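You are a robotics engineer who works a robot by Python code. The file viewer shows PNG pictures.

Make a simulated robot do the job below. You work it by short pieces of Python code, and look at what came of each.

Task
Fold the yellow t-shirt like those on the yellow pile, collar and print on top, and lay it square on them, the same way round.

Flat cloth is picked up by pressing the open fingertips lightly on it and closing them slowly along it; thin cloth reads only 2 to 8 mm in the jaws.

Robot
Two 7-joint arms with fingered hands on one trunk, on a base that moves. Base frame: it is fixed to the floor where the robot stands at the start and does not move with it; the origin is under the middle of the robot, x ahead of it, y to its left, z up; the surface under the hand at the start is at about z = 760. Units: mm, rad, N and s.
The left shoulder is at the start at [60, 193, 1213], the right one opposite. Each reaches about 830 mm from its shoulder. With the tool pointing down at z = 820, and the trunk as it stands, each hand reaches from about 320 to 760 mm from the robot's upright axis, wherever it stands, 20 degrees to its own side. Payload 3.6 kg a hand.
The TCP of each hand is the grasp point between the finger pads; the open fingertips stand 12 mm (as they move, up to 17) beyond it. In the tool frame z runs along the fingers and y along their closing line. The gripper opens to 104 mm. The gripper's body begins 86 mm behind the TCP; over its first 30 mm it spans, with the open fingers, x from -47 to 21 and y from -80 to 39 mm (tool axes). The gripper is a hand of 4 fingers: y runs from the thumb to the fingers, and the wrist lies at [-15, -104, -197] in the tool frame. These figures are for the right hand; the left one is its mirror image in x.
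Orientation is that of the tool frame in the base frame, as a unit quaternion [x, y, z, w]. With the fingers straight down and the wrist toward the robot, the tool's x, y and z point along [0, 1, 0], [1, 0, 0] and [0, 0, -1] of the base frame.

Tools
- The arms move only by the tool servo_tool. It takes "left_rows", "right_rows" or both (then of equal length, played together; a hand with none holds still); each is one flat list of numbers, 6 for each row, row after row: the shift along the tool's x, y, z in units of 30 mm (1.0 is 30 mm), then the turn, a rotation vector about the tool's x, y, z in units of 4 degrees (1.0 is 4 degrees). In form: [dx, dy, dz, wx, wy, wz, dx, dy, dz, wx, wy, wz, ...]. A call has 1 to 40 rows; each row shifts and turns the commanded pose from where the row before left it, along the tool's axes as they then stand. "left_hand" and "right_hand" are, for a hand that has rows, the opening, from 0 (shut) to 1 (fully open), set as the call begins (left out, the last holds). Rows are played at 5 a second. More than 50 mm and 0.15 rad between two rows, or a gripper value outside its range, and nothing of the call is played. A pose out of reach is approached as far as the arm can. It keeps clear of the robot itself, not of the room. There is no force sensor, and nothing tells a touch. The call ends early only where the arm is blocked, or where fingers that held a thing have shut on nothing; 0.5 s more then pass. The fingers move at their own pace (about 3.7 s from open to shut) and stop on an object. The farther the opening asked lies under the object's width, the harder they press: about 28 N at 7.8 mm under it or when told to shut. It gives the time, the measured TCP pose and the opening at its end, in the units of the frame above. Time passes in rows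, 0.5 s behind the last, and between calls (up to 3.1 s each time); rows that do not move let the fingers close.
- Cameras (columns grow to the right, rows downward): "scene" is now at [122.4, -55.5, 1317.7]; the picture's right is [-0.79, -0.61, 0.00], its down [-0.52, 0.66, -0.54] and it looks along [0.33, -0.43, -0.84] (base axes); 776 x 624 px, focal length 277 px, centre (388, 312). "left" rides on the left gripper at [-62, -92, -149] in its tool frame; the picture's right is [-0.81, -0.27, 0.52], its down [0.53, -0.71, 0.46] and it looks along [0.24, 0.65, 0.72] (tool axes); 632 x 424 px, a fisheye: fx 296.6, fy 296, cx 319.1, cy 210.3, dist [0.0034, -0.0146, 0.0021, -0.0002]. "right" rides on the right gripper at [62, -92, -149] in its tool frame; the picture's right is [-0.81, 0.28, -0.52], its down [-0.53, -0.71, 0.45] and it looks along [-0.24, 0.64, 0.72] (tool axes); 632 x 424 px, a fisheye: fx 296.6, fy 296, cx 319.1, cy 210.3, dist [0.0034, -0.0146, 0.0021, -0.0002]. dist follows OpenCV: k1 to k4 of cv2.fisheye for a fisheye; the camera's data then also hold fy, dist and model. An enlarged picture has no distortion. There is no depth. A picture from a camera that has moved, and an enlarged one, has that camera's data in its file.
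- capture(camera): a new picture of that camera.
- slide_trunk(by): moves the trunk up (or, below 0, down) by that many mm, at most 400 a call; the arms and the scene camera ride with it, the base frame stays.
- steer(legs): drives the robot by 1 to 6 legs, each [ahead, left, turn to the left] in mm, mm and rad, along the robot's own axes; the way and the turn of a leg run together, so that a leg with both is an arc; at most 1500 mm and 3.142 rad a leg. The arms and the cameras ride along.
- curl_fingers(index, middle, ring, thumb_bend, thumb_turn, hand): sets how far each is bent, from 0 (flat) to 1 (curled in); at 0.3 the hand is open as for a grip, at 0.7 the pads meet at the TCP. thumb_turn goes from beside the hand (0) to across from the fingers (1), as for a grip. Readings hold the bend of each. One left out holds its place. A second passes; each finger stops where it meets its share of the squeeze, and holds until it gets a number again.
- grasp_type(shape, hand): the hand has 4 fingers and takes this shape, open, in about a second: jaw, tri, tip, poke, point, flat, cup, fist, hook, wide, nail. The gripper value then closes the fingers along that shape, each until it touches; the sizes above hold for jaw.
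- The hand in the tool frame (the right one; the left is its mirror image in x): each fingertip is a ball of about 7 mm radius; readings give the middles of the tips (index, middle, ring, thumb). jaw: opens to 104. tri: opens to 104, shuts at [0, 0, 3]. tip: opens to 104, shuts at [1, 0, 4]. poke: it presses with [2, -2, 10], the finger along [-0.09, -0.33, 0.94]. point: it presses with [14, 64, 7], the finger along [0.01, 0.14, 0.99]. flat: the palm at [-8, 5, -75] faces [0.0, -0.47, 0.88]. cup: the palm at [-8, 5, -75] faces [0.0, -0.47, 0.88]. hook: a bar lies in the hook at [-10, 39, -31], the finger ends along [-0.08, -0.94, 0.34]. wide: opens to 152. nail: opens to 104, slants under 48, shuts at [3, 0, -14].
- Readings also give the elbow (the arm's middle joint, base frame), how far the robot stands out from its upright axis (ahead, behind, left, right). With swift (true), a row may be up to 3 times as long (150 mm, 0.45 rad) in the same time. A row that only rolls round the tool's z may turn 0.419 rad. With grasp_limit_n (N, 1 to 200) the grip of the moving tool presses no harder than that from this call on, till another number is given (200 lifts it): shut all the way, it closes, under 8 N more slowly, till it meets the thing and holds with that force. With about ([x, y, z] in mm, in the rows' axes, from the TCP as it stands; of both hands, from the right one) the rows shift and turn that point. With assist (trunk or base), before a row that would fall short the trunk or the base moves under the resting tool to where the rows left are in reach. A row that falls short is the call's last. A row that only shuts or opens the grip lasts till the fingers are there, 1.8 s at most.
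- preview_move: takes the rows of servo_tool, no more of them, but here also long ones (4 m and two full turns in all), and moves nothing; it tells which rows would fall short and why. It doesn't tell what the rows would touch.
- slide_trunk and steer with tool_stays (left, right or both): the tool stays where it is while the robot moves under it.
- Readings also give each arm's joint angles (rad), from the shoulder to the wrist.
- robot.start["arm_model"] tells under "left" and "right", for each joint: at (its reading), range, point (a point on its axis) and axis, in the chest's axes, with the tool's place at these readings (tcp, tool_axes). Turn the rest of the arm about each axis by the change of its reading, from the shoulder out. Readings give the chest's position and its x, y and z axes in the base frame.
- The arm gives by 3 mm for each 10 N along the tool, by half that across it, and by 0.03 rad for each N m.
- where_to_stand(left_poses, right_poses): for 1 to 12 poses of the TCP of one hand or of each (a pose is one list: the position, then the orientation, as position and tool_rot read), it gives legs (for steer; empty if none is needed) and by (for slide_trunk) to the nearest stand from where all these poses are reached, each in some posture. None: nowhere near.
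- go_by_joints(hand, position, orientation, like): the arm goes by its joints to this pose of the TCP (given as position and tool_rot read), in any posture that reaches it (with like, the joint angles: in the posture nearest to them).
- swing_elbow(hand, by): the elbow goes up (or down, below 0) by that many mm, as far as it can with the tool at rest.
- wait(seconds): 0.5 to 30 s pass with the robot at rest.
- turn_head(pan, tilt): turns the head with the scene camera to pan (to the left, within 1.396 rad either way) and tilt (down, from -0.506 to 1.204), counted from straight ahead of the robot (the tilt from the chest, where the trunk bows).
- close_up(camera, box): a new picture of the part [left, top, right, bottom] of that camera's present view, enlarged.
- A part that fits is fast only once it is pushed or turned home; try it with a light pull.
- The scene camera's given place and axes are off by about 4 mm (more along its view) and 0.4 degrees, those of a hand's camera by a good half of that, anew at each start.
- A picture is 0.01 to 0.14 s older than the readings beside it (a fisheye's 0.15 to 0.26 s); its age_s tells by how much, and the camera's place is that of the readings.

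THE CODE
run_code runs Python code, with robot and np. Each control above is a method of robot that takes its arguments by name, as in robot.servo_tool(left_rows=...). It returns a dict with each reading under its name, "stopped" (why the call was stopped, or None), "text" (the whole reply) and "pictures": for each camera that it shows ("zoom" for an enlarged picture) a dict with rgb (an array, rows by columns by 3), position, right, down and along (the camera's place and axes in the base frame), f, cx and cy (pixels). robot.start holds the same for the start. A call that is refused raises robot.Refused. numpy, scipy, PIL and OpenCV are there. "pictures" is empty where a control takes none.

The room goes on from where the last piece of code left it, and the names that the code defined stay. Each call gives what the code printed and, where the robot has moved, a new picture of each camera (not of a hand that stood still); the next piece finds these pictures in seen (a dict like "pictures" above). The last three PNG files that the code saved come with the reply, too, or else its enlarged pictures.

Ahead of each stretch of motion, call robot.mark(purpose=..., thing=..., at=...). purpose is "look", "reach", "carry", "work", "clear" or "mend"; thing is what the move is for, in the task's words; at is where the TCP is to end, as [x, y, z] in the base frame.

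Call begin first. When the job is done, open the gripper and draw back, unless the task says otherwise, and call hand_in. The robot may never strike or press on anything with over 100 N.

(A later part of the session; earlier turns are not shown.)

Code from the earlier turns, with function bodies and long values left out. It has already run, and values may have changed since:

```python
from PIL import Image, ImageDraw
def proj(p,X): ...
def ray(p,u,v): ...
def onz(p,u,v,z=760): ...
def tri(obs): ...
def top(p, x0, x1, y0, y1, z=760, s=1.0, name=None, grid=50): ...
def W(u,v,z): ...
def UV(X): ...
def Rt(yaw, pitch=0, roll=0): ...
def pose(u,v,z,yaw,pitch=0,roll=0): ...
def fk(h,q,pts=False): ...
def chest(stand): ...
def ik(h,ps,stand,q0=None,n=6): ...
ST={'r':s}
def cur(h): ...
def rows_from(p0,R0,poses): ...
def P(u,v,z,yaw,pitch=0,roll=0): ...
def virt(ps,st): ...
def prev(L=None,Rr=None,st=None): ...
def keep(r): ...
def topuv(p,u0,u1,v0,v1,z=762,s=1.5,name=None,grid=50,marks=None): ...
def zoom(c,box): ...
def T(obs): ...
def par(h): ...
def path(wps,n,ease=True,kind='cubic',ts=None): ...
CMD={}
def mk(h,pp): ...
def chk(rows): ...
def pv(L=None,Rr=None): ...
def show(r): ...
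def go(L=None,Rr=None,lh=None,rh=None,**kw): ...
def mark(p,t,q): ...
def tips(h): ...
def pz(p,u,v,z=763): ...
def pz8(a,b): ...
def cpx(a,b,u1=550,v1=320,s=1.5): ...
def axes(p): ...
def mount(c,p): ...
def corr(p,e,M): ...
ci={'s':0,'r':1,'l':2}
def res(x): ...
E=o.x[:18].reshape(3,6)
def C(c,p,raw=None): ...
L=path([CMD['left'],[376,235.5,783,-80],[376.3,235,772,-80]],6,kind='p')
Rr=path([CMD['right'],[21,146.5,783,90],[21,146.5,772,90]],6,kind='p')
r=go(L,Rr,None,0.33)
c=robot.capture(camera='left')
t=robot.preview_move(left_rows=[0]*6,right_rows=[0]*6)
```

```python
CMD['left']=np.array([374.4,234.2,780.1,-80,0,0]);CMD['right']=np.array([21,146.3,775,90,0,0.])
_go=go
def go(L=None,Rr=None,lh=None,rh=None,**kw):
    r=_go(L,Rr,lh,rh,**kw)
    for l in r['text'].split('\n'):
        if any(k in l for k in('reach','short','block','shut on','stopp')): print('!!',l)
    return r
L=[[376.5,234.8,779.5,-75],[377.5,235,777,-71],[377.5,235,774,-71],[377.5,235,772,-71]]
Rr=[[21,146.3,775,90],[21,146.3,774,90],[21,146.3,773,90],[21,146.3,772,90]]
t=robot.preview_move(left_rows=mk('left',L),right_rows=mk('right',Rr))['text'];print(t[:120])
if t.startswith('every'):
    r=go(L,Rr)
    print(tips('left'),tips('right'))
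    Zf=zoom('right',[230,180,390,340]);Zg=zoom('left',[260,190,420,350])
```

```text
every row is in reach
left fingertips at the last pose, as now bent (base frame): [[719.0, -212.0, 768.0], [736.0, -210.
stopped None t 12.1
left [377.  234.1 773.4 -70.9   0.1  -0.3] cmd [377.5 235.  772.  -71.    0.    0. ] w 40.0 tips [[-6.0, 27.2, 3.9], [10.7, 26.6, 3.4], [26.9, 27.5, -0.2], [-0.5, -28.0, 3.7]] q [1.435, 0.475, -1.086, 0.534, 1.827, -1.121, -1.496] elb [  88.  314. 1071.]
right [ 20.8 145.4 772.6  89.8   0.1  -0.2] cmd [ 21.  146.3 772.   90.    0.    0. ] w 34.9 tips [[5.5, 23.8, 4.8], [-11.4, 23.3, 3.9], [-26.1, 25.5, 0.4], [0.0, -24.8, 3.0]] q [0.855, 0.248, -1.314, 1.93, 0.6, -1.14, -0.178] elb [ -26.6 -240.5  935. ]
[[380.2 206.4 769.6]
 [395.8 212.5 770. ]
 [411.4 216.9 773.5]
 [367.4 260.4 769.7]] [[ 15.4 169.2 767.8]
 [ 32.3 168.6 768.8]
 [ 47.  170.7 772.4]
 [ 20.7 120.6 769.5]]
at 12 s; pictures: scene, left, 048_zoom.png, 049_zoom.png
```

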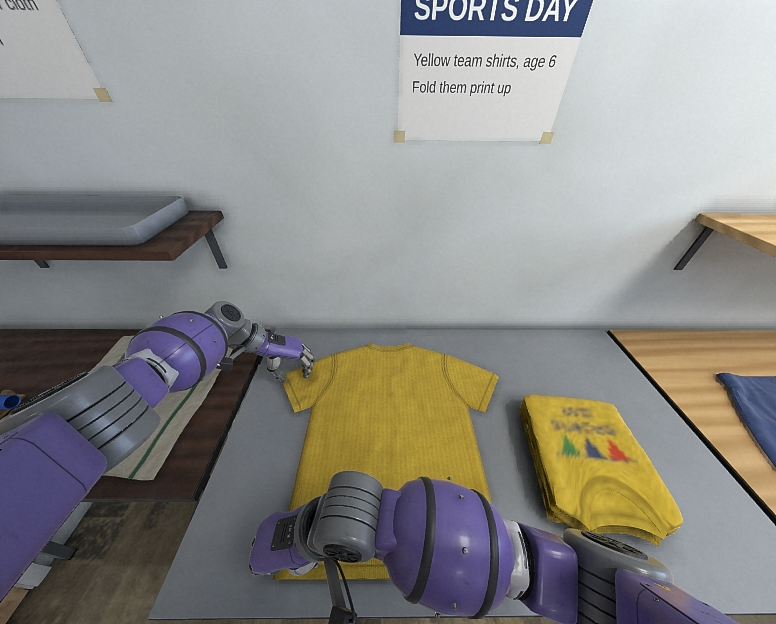

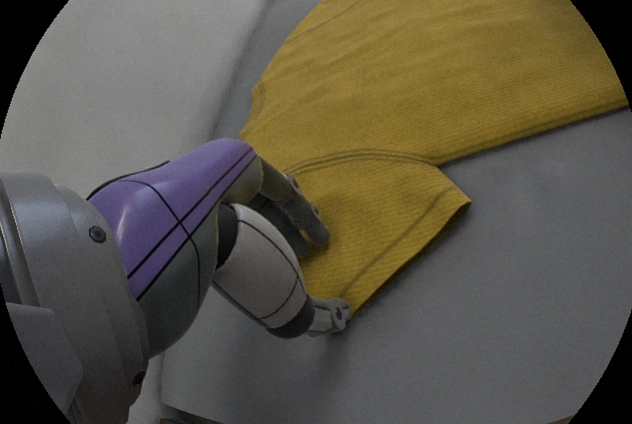

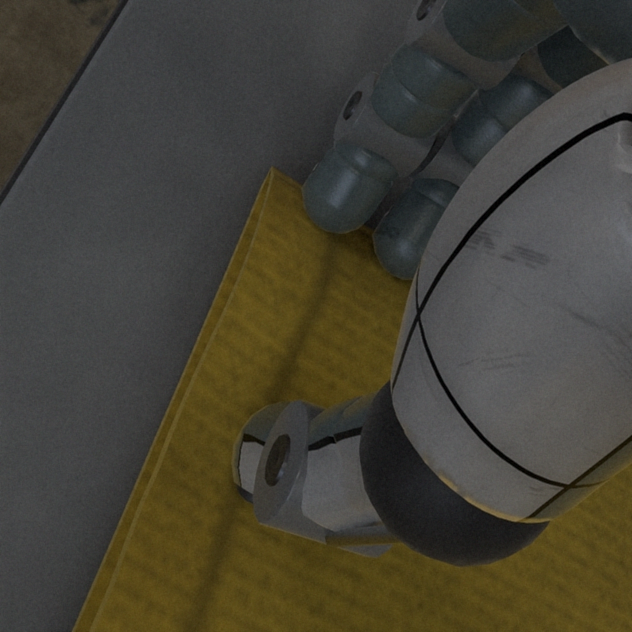

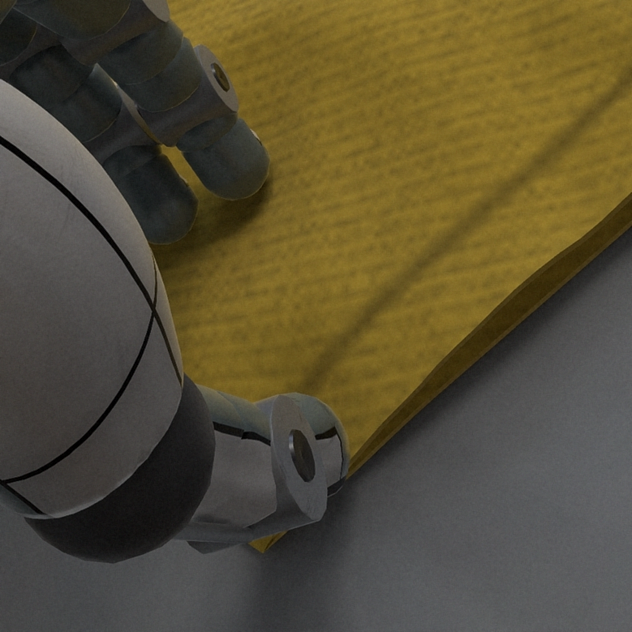

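```python
def ydir(yaw): return np.array([np.cos(np.radians(yaw)),np.sin(np.radians(yaw))])
def closing(h,shift,z,n=10,m=6.5):
    c=CMD[h].copy();out=[]
    for i in range(1,n+1):
        q=c.copy();q[:2]+=ydir(c[3])*shift*min(1,i/m);q[2]=z;out.append(q)
    return out
mark('reach','left sleeve and left hem corner of the yellow t-shirt',[383,218,770])
r=go(closing('left',17,770.3),closing('right',-14,770.3,m=5.5),0,0)
Zf=zoom('right',[230,180,390,340]);Zg=zoom('left',[260,190,420,350])
```

```text
stopped None t 14.6
left [383.5 217.8 773.7 -70.9   0.1  -0.2] cmd [383.  218.9 770.3 -71.    0.    0. ] w 0.0 tips [[-6.9, 0.4, 3.2], [9.9, 3.1, 4.0], [26.9, -0.5, 1.3], [0.8, -10.1, 3.1]] q [1.449, 0.429, -1.087, 0.499, 1.813, -1.112, -1.487] elb [  94.9  301.2 1072. ]
right [ 21.  132.4 773.7  89.8   0.3  -0.4] cmd [ 21.  132.3 770.3  90.    0.    0. ] w 0.0 tips [[6.8, 2.7, 4.3], [-10.0, 2.8, 5.9], [-27.9, 0.1, 0.9], [0.4, -11.1, 3.4]] q [0.85, 0.291, -1.307, 1.967, 0.609, -1.133, -0.185] elb [ -28.9 -253.3  937. ]
at 15 s; pictures: scene, right, left, 052_zoom.png, 053_zoom.png
```

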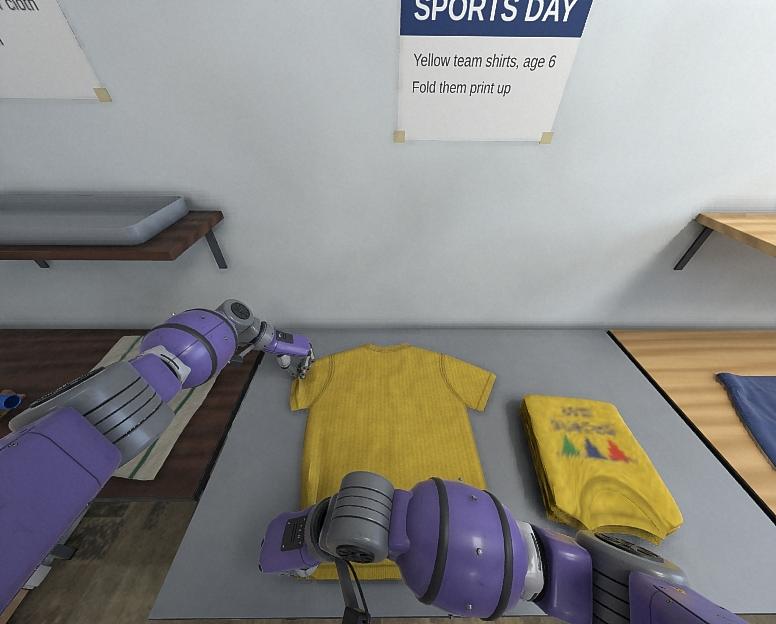

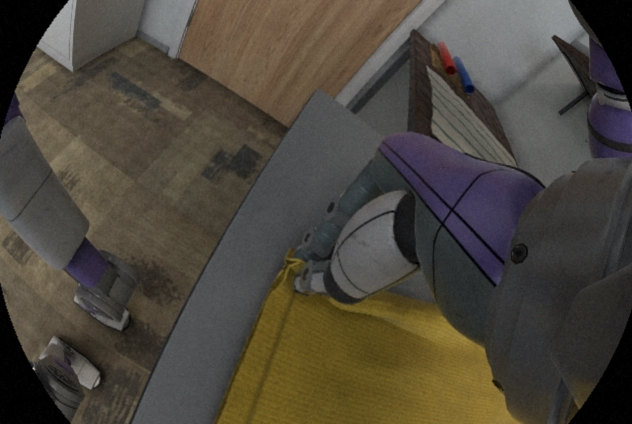

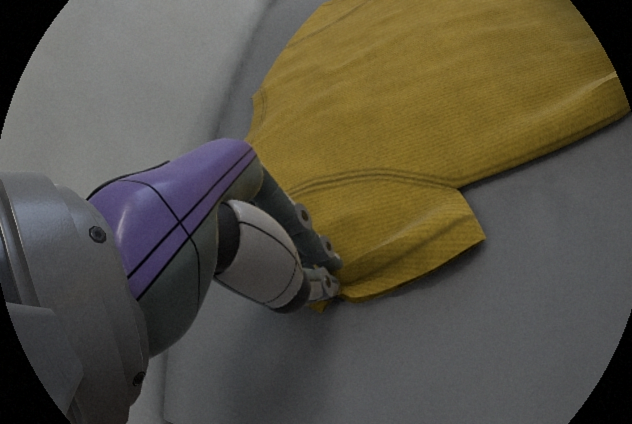

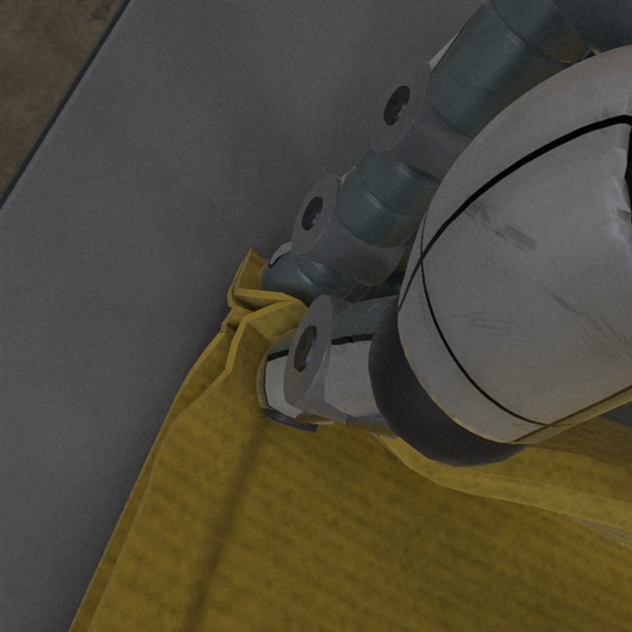

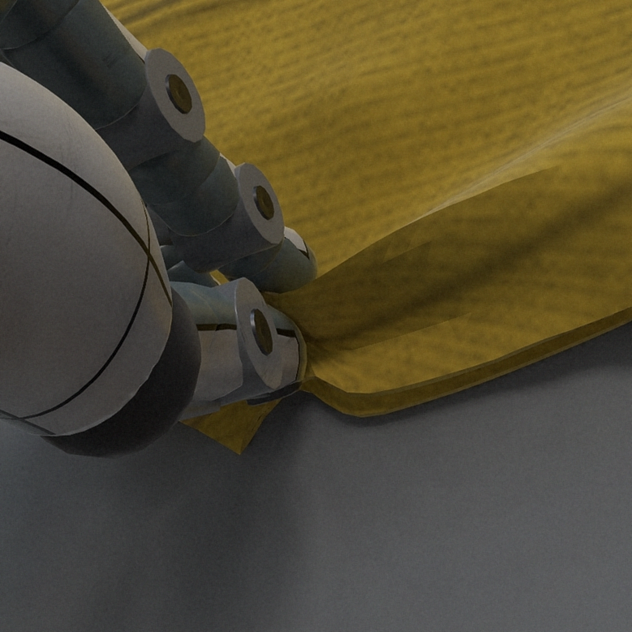

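```python
print(CMD, ST['r']['time_s'])
def scene_top(name='a.png',z=763,box=[240,325,540,605],rng=(-50,550,-320,320),s=1.5):
    raw=robot.capture(camera='scene')['pictures']['scene']
    Z=zoom('scene',box);topuv(C('scene',Z,raw),*rng,z=z,s=s,name=name);return C('scene',Z,raw)
Zs=scene_top()
print(robot.preview_move(left_rows=[0]*6,right_rows=[0]*6)['text'])
for h in('left','right'):
    p,Rr_=P(*CMD[h]);print([ (p+Rr_.apply(t)).round(1).tolist() for t in ST['r'][h+'_fingertips']])
```

```text
{'left': array([383. , 218.9, 770.3, -71. ,   0. ,   0. ]), 'right': array([ 21. , 132.3, 770.3,  90. ,   0. ,   0. ])} 14.6
every row is in reach
left fingertips at the last pose, as now bent (base frame): [[717.0, -203.0, 766.0], [736.0, -203.0, 766.0], [751.0, -198.0, 769.0], [724.0, -191.0, 767.0]]
right fingertips at the last pose, as now bent (base frame): [[346.0, -204.0, 766.0], [365.0, -208.0, 764.0], [380.0, -215.0, 769.0], [350.0, -219.0, 766.0]]
[[717.9, -202.4, 767.1], [734.9, -203.2, 766.3], [751.4, -197.6, 769.0], [724.3, -191.1, 767.2]]
[[346.5, -204.0, 766.0], [362.9, -207.5, 764.4], [379.8, -214.0, 769.4], [349.7, -218.9, 766.9]]
at 15 s; pictures: scene, a.png
```

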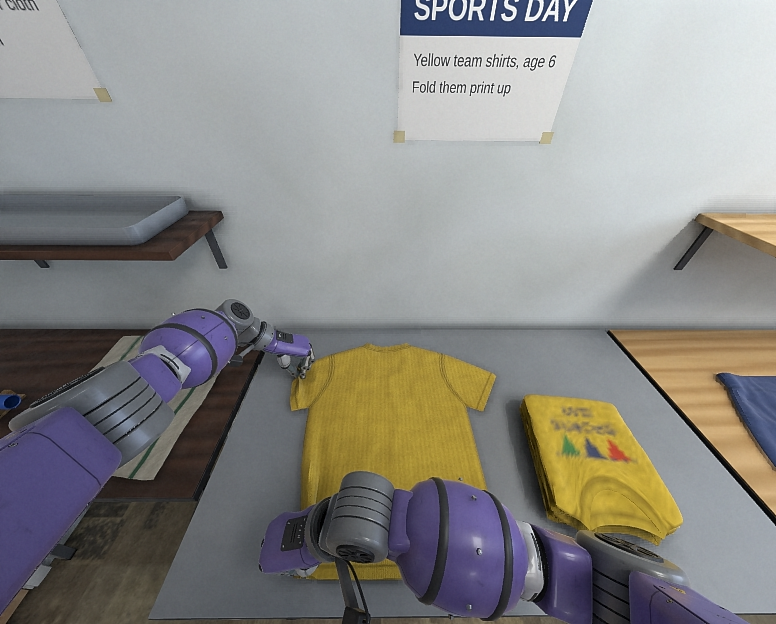

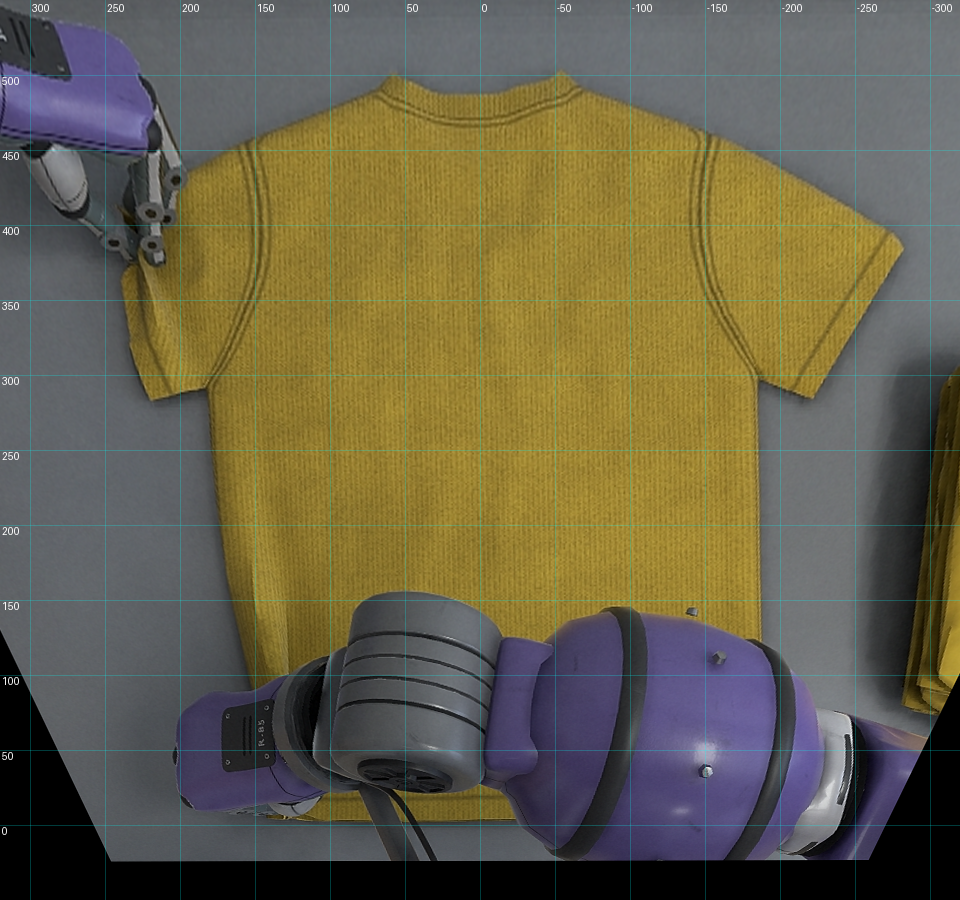

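```python
def arc(c0,end,zap,th,yaw_f=lambda f:f,pit_f=lambda f:f):
    # half ellipse in v-z from c0 to end; th in 0..1
    c0=np.array(c0,float);end=np.array(list(end)+[0]*(6-len(end)),float);out=[]
    for t in th:
        f=(1-np.cos(np.pi*t))/2
        q=c0+(end-c0)*f
        zb=c0[2]+(end[2]-c0[2])*f
        q[2]=zb+(zap-(c0[2]+end[2])/2)*np.sin(np.pi*t)
        q[3]=c0[3]+(end[3]-c0[3])*yaw_f(t);q[4]=c0[4]+(end[4]-c0[4])*pit_f(t);q[5]=c0[5]+(end[5]-c0[5])*pit_f(t)
        out.append(q)
    return out
def ease(n,a=0.,b=1.,r=0.2):
    g=np.linspace(0,1,401);vv=np.minimum(1,np.minimum(g,1-g)/r+0.2);c=np.r_[0,np.cumsum((vv[1:]+vv[:-1])/2)]
    return a+(b-a)*np.interp(np.arange(1,n+1)/n,g,c/c[-1])
L0=CMD['left'].copy();R0=CMD['right'].copy()
for Le in ([383,-31,790,-71,-20],[383,-31,790,-65,-20],[383,-31,790,-71,-10],[383,-31,790,-60,-25]):
    th=ease(26)
    print(Le);pv(arc(L0,Le,885,th),arc(R0,[21,59,790,90,30],806,th))
```

```text
[383, -31, 790, -71, -20]
{'left_rows': (np.float64(17.5), np.float64(0.015)), 'right_rows': (np.float64(5.4), np.float64(0.023))}
left hand would fall short: row 23, 24, 25 (row 23: the arm is stretched; short by 9.0 mm and 0.017 rad; the last pose is in reach with the trunk moved by -150.0 mm; with assist the robot looks for a place from which the rows are in reach)
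[383, -31, 790, -65, -20]
{'left_rows': (np.float64(17.5), np.float64(0.016)), 'right_rows': (np.float64(5.4), np.float64(0.023))}
left hand would fall short: row 24, 25 (row 24: the arm is stretched; short by 7.0 mm and 0.0 rad; the last pose is in reach with the trunk moved by -150.0 mm; with assist the robot looks for a place from which the rows are in reach)
[383, -31, 790, -71, -10]
{'left_rows': (np.float64(17.5), np.float64(0.008)), 'right_rows': (np.float64(5.4), np.float64(0.023))}
every row is in reach
[383, -31, 790, -60, -25]
{'left_rows': (np.float64(17.5), np.float64(0.021)), 'right_rows': (np.float64(5.4), np.float64(0.023))}
left hand would fall short: row 22, 23, 24, 25 (row 22: the arm is stretched; short by 6.0 mm and 0.017 rad; the last pose is in reach with the trunk moved by -50.0 mm; with assist the robot looks for a place from which the rows are in reach)
at 15 s; pictures: scene
```

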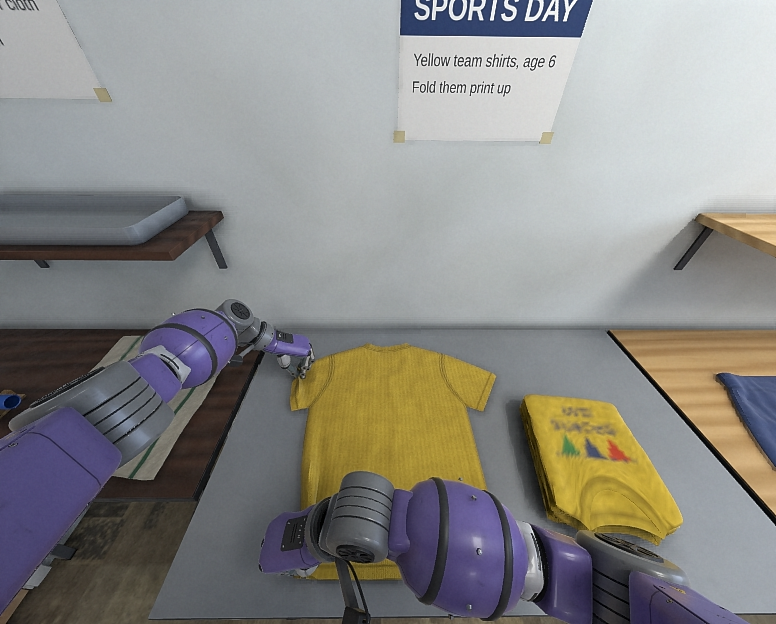

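```python
Le=[383,-31,792,-71,-10];Re=[21,59,790,90,30]
mark('work','fold the left side of the yellow t-shirt in',Le)
th=ease(12,0,0.5)
r=go(arc(L0,Le,885,th),arc(R0,Re,806,th))
Zs=scene_top()
```

```text
stopped None t 17.6
left [382.7  93.6 885.  -70.8  -5.1  -0. ] cmd [383.  94. 885. -71.  -5.   0.] w 0.0 tips [[-6.9, 0.4, 3.2], [12.0, 2.7, 3.7], [26.9, -0.5, 1.3], [1.6, -8.6, 3.0]] q [1.609, 0.461, -1.241, 1.068, 1.58, -1.112, -0.778] elb [ 109.7  308.6 1112. ]
right [ 21.2  94.1 806.2  89.9  15.1   0. ] cmd [ 21.   95.7 806.   90.   15.    0. ] w 0.0 tips [[6.8, 2.7, 4.3], [-11.6, 3.9, 6.1], [-27.9, 0.1, 0.9], [0.4, -11.1, 3.4]] q [0.798, 0.562, -1.229, 2.135, 0.817, -0.827, -0.347] elb [ -52.3 -333.2  956. ]
at 18 s; pictures: scene, right, left, a.png
```

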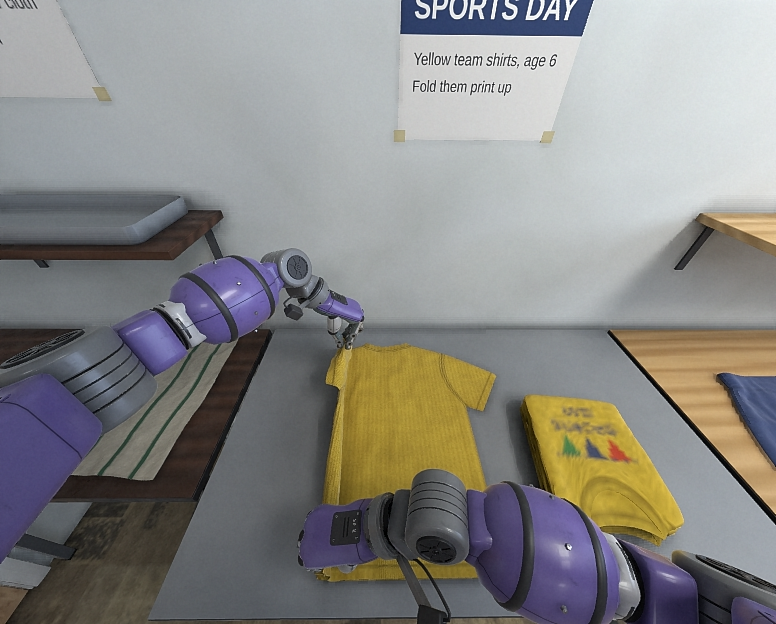

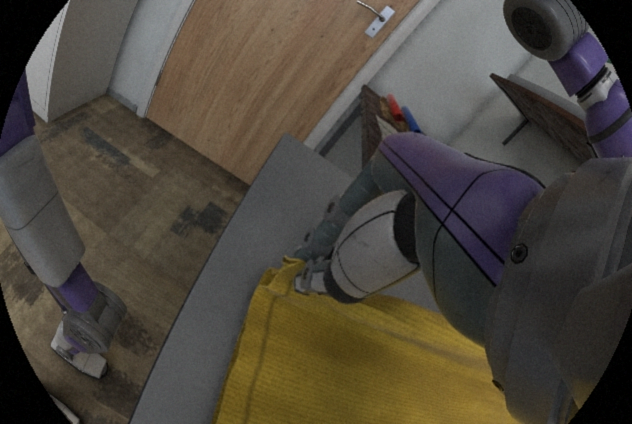

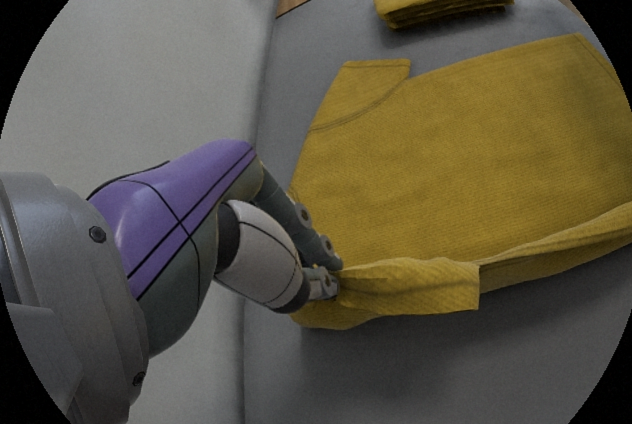

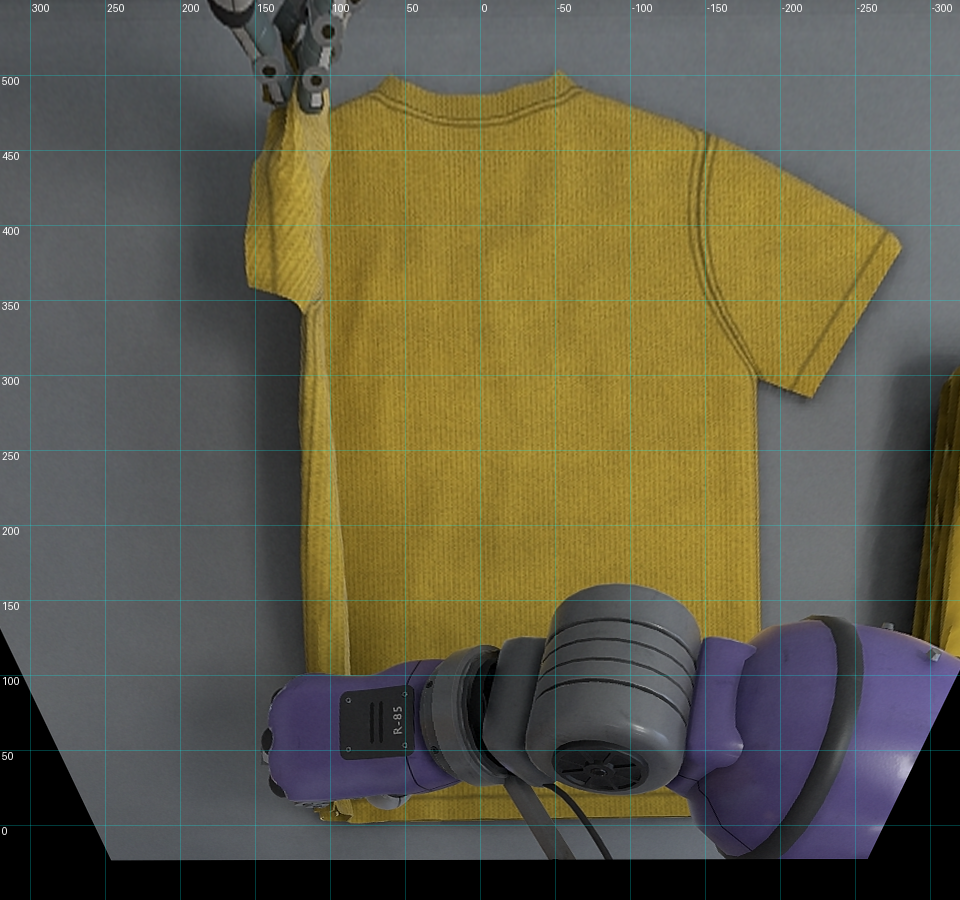

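```python
th=ease(13,0.5,1)
r=go(arc(L0,Le,885,th),arc(R0,Re,806,th))
Zs=scene_top()
Image.fromarray(zoom('right',[200,180,440,420])['rgb']).save('b.png')
```

```text
stopped None t 20.9
left [382.2 -31.3 791.6 -70.9  -9.8  -0.1] cmd [383. -31. 792. -71. -10.   0.] w 0.0 tips [[-6.9, 0.4, 3.2], [12.0, 2.7, 3.7], [26.9, -0.5, 1.3], [1.6, -8.6, 3.0]] q [1.56, -0.059, -1.292, 0.442, 1.494, -0.981, -0.897] elb [ 120.4  148.1 1091. ]
right [ 21.5  58.  789.7  89.8  30.    0.2] cmd [ 21.  59. 790.  90.  30.   0.] w 0.0 tips [[6.8, 2.7, 4.3], [-11.6, 3.9, 6.1], [-27.9, 0.1, 0.9], [0.5, -9.3, 4.3]] q [0.803, 0.775, -1.33, 2.019, 1.508, -0.367, -1.045] elb [ -66.7 -388.6  990. ]
at 21 s; pictures: scene, right, left, a.png, b.png
```

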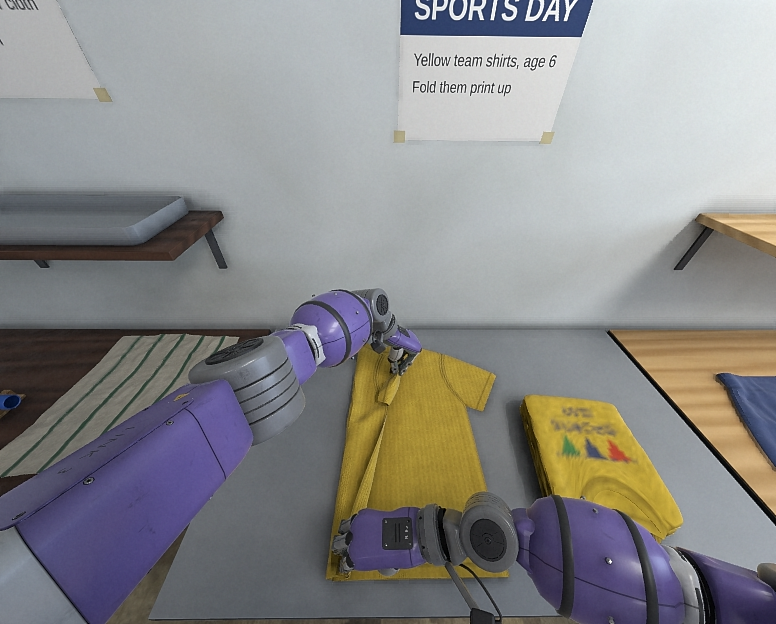

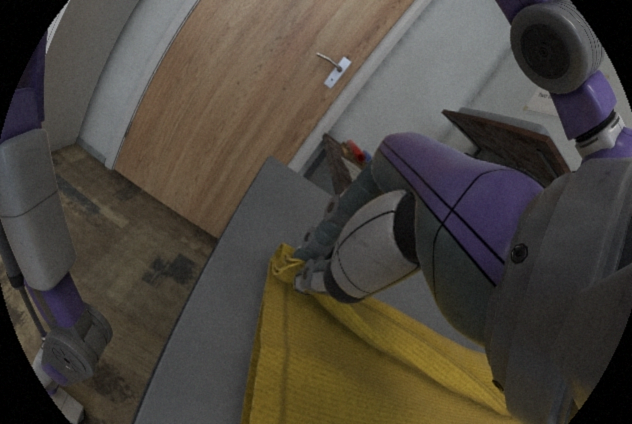

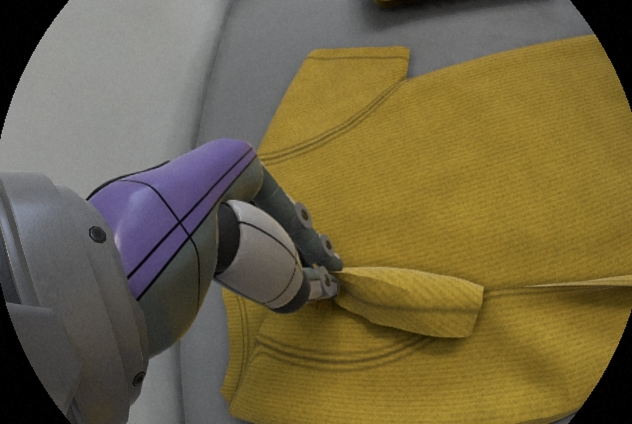

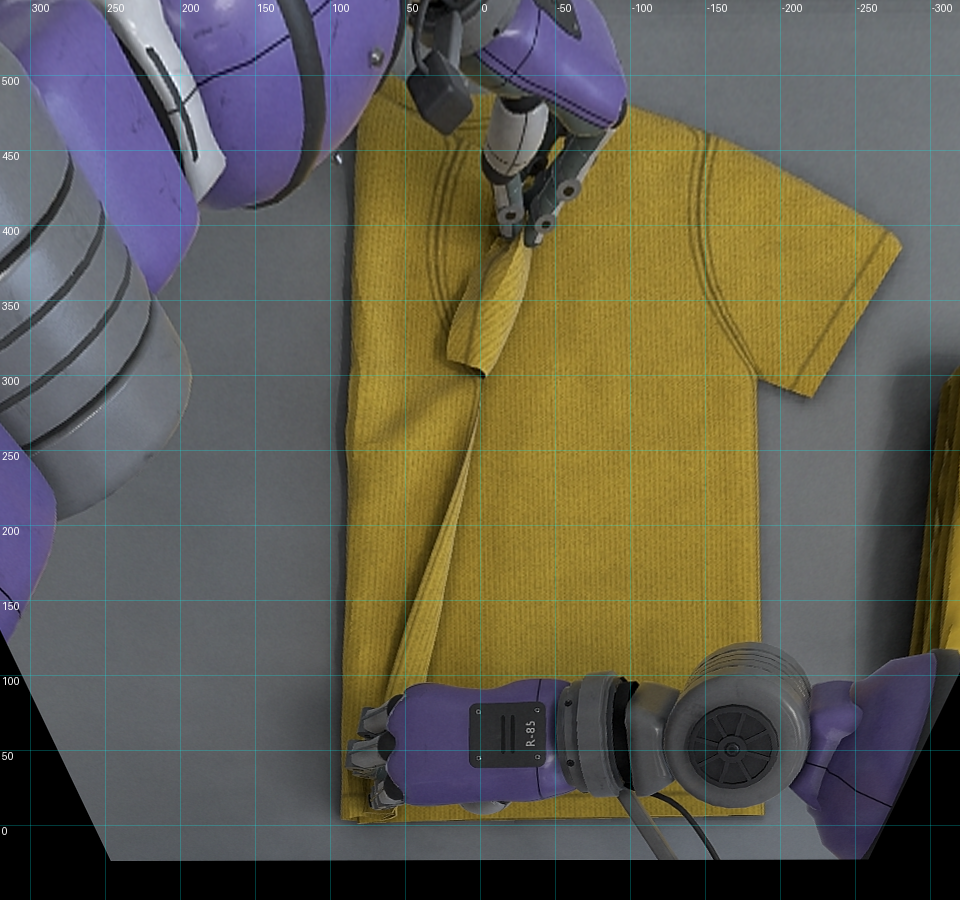

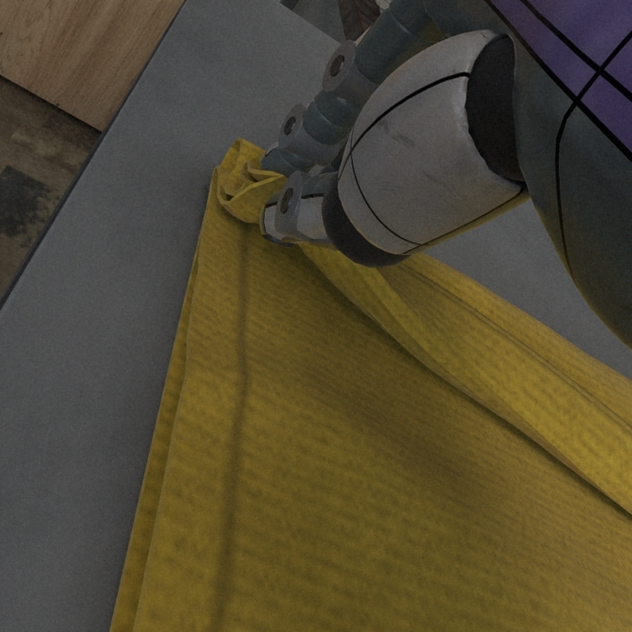

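```python
mark('work','fold the left side of the yellow t-shirt in',[380,-5,788])
L=path([CMD['left'],[382,-12,825,-71,-10],[381,10,838,-71,-10],[380,2,812,-71,-10],[380,-5,788,-71,-10]],11)
pv(L)
r=go(L)
Zs=scene_top()
```

```text
{'left_rows': (np.float64(15.7), np.float64(0.0))}
every row is in reach
stopped None t 23.3
left [379.   -6.2 787.6 -71.1  -9.8  -0.1] cmd [380.  -5. 788. -71. -10.   0.] w 0.0 tips [[-7.4, 1.9, 4.1], [12.0, 2.7, 3.7], [26.9, -0.5, 1.3], [1.6, -8.6, 3.0]] q [1.541, 0.054, -1.323, 0.597, 1.501, -0.979, -0.852] elb [ 120.9  183.  1083. ]
right [ 21.3  58.  789.9  89.8  30.    0.2] cmd [ 21.  59. 790.  90.  30.   0.] w 0.0 tips [[6.8, 2.7, 4.3], [-11.6, 3.9, 6.1], [-27.9, 0.1, 0.9], [0.5, -9.3, 4.3]] q [0.803, 0.775, -1.33, 2.021, 1.504, -0.367, -1.04] elb [ -66.7 -388.6  990. ]
at 23 s; pictures: scene, left, a.png
```

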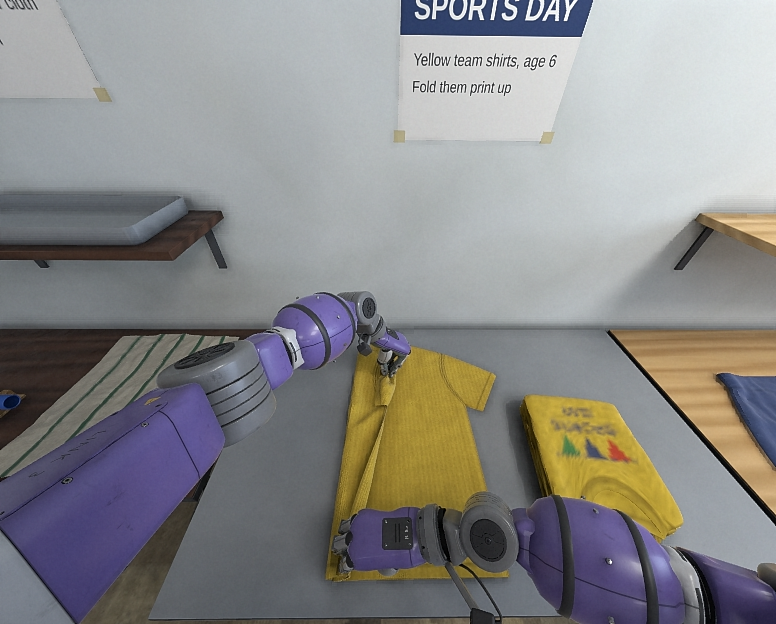

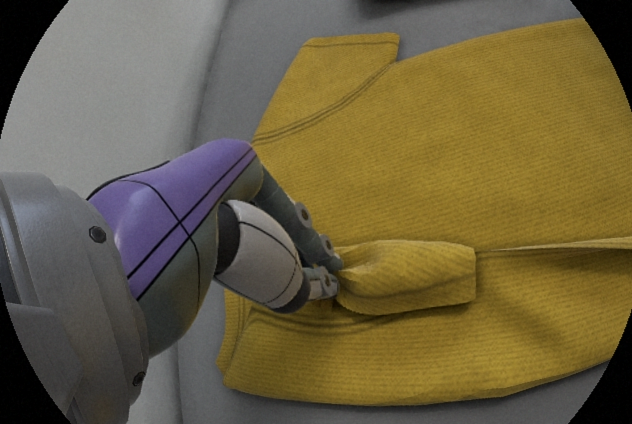

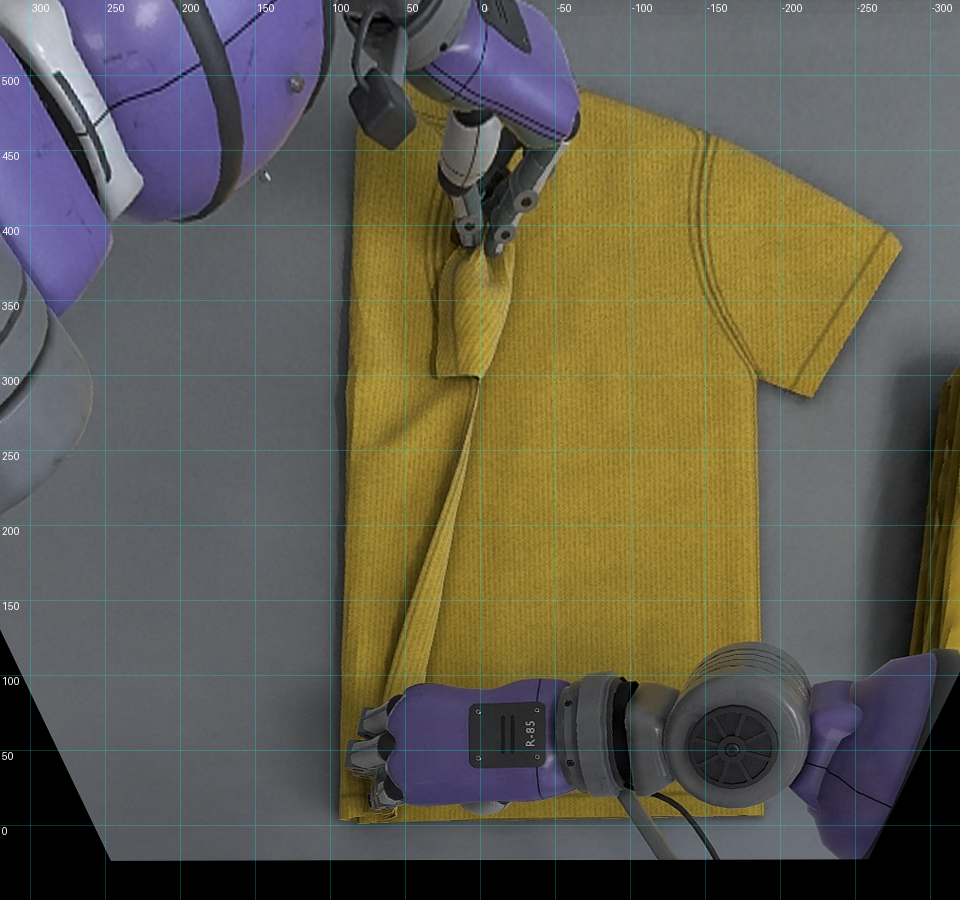

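```python
mark('mend','left fold of the yellow t-shirt, too narrow at the shoulder',[381,-6,790])
up=path([CMD['left'],[381,12,835,-71,-9],[382,60,868,-71,-7],[382,108,872,-71,-5]],9)
dn=path([up[-1],[382,60,868,-71,-7],[381,14,838,-71,-9],[381,-6,790,-71,-10]],11)
L=list(up)+list(dn)
pv(L)
r=go(L)
Zs=scene_top()
```

```text
{'left_rows': (np.float64(20.8), np.float64(0.014))}
every row is in reach
stopped None t 28.0
left [380.5  -7.3 790.1 -70.9  -9.9  -0.1] cmd [381.  -6. 790. -71. -10.   0.] w 0.0 tips [[-7.4, 1.9, 4.1], [12.0, 2.7, 3.7], [26.9, -0.5, 1.3], [1.6, -8.6, 3.0]] q [1.538, 0.044, -1.285, 0.583, 1.468, -0.995, -0.855] elb [ 120.6  179.9 1083. ]
right [ 21.3  58.  789.8  89.8  30.    0.2] cmd [ 21.  59. 790.  90.  30.   0.] w 0.0 tips [[6.8, 2.7, 4.3], [-11.6, 3.9, 6.1], [-27.9, 0.1, 0.9], [0.5, -9.3, 4.3]] q [0.803, 0.775, -1.33, 2.019, 1.504, -0.367, -1.042] elb [ -66.7 -388.6  990. ]
at 28 s; pictures: scene, a.png
```

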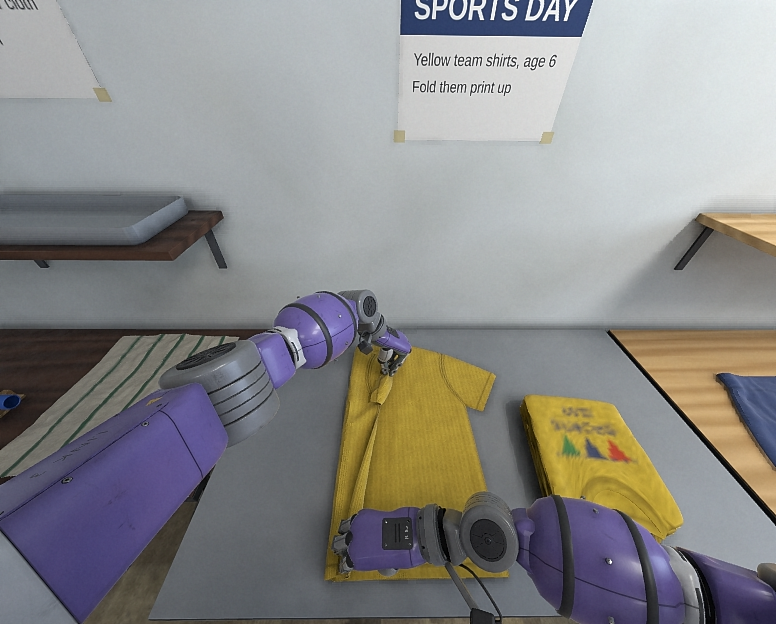

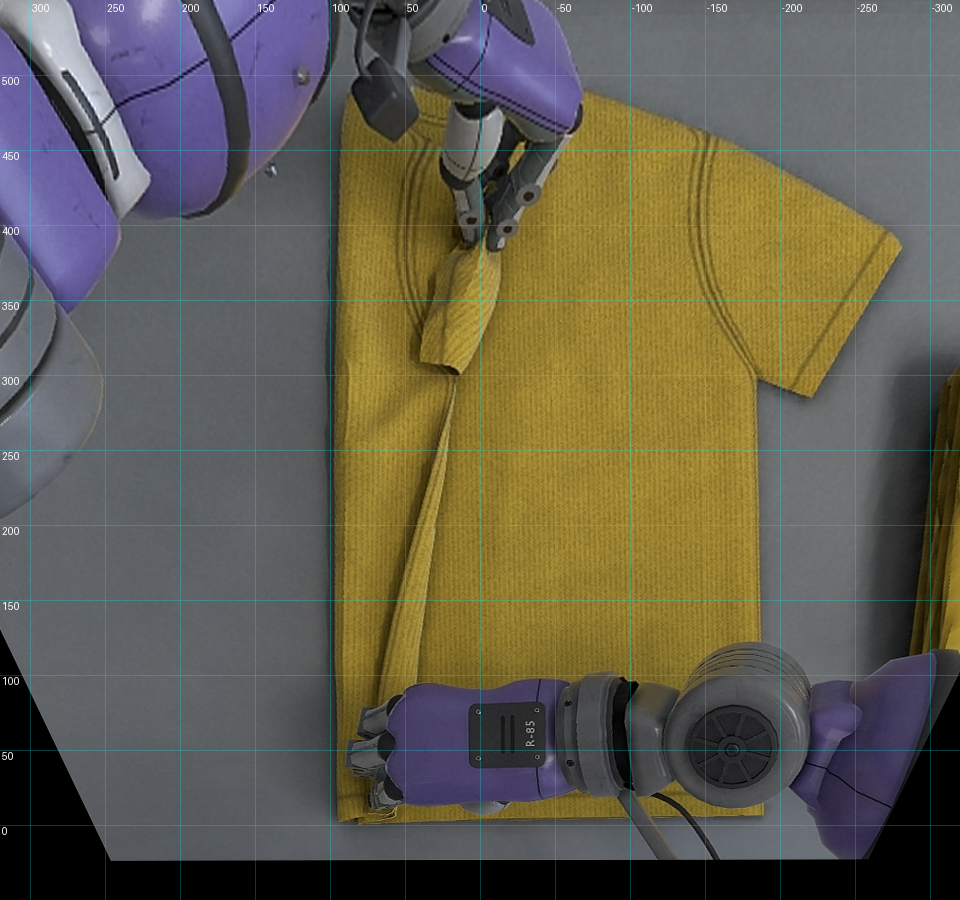

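```python
mark('clear','left side of the yellow t-shirt',[300,-70,880])
L=[[381,-7,790,-71,-10],[381,-8,790,-71,-10],[381,-9,790,-71,-9],[381,-11,790,-70,-8],[380,-16,790,-69,-6],[378,-26,790,-68,-4],[375,-40,791,-66,-2],[371,-56,794,-65,0]]
Rr=[[21,56,790,90,30],[21,53,790,90,28],[21,51,790,90,26],[21,48,790,90,23],[21,42,790,90,20],[21,31,790,90,18],[21,16,791,90,16],[21,-2,794,90,14]]
L+=list(path([L[-1],[355,-78,820,-65,0],[300,-70,880,-68,0]],10,ease=False,ts=[0,0.35,1]))
Rr+=list(path([Rr[-1],[28,-70,820,88,9],[90,-230,880,78,0]],10,ease=False,ts=[0,0.35,1]))
pv(L,Rr)
t=robot.preview_move(left_rows=mk('left',L),right_rows=mk('right',Rr))['text']
if t.startswith('every'):
    r=go(L,Rr,0.33,0.36)
    Zs=scene_top()
```

```text
{'left_rows': (np.float64(16.8), np.float64(0.049)), 'right_rows': (np.float64(30.5), np.float64(0.052))}
every row is in reach
stopped None t 32.0
left [300.1 -70.4 880.7 -67.8  -0.1   0. ] cmd [300. -70. 880. -68.   0.   0.] w 36.2 tips [[-5.1, 23.6, 4.7], [10.6, 24.3, 3.6], [26.2, 25.3, 0.0], [0.5, -24.9, 3.5]] q [1.576, 0.344, -1.395, 1.457, 1.255, -0.915, -0.129] elb [ 115.5  273.  1094. ]
right [  89.8 -231.   880.4   77.9   -0.     0.2] cmd [  90. -230.  880.   78.    0.    0.] w 36.8 tips [[5.8, 25.6, 3.9], [-10.0, 26.6, 4.0], [-28.0, 26.0, 0.1], [-0.1, -27.5, 2.3]] q [1.004, 1.52, -1.07, 2.232, 1.754, -0.738, -0.906] elb [-128.9 -501.6 1185. ]
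at 32 s; pictures: scene, right, left, a.png
```

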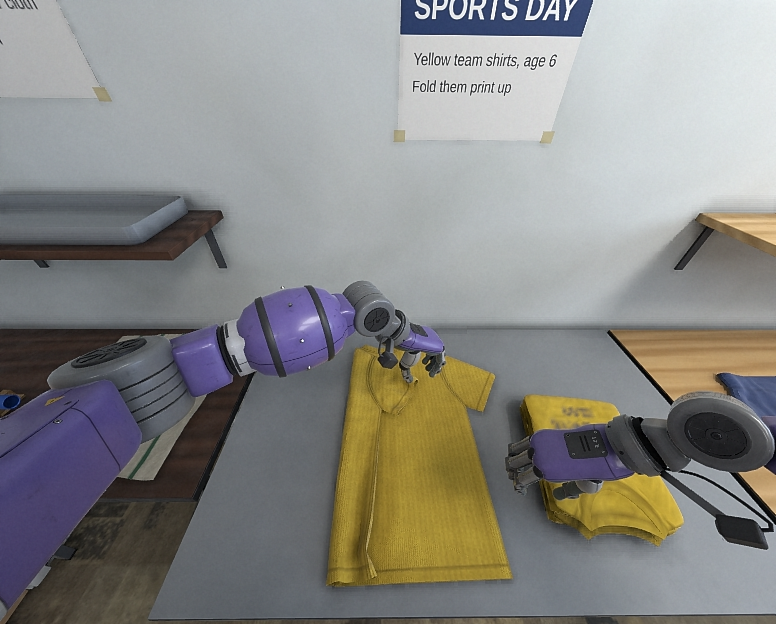

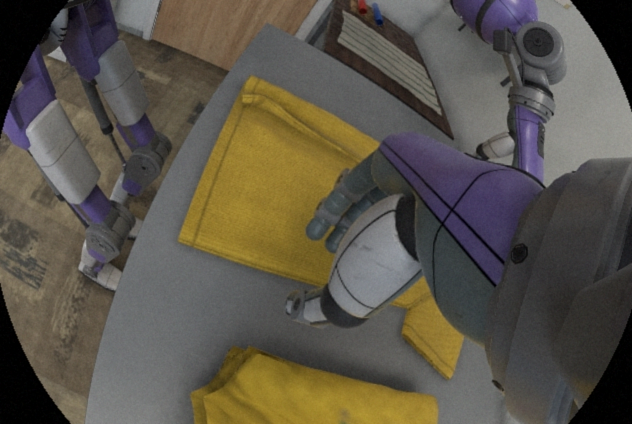

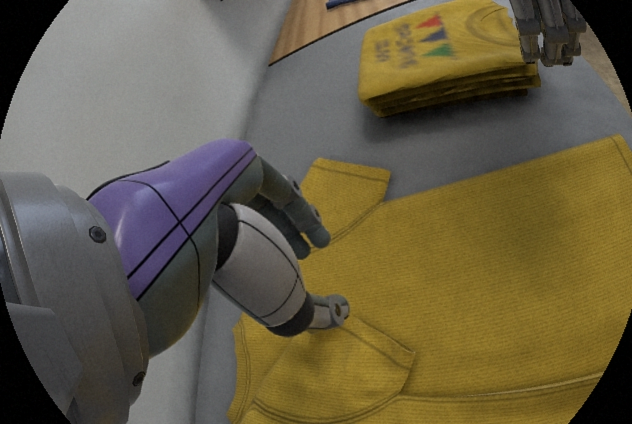

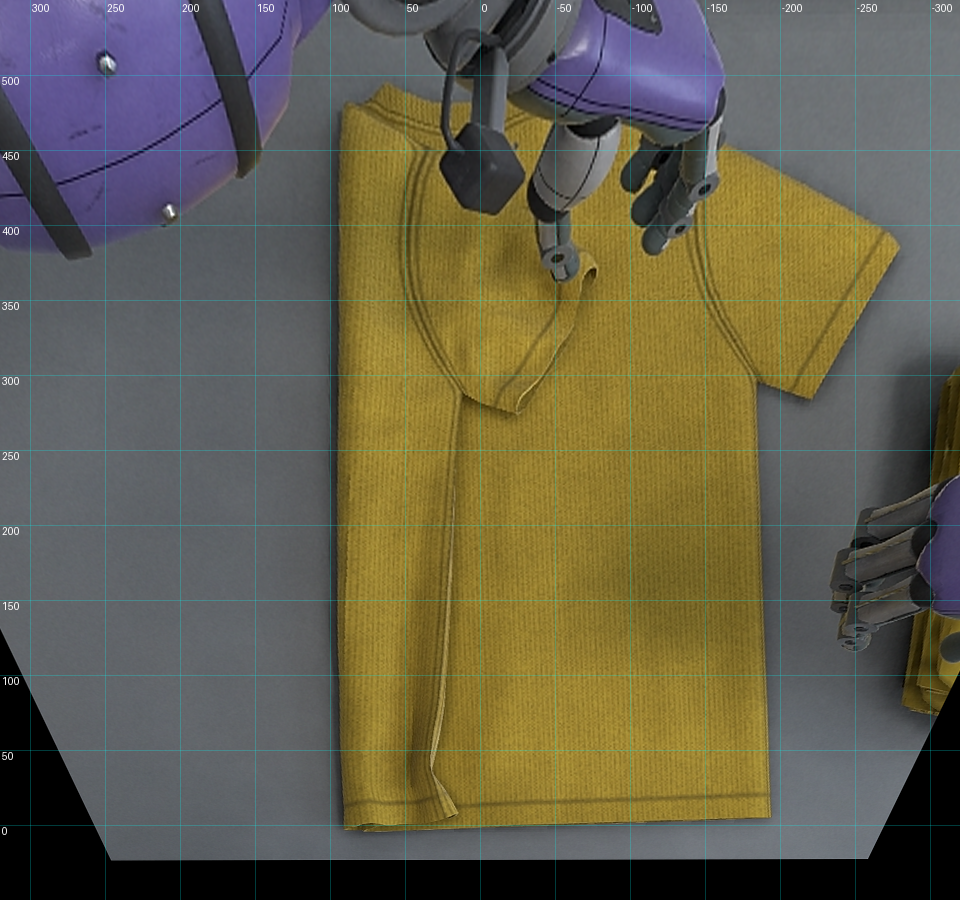

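```python
Rg=[384,-241,772,68];Lg=[23,-164,772,-90]
L=path([CMD['left'],[170,-105,868,-76],[45,-157,820,-88],[23,-164,790,-90]],15)
Rr=path([CMD['right'],[230,-262,880,72],[365,-246,825,68],[384,-241,790,68]],15)
pv(list(L)+[Lg],list(Rr)+[Rg])
Le=[23,-66,790,-90,30];Re=[384,-8,794,68,-10]
th=ease(20)
L2=[23,-150,770.3,-90,0,0];R2=[393,-219,770.3,68,0,0]
pv(list(L)+[Lg,L2]+arc(L2,Le,808,th),list(Rr)+[Rg,R2]+arc(R2,Re,875,th))
```

```text
{'left_rows': (np.float64(25.7), np.float64(0.038)), 'right_rows': (np.float64(27.5), np.float64(0.019))}
every row is in reach
{'left_rows': (np.float64(25.7), np.float64(0.038)), 'right_rows': (np.float64(27.5), np.float64(0.019))}
every row is in reach
at 32 s; pictures: scene
```

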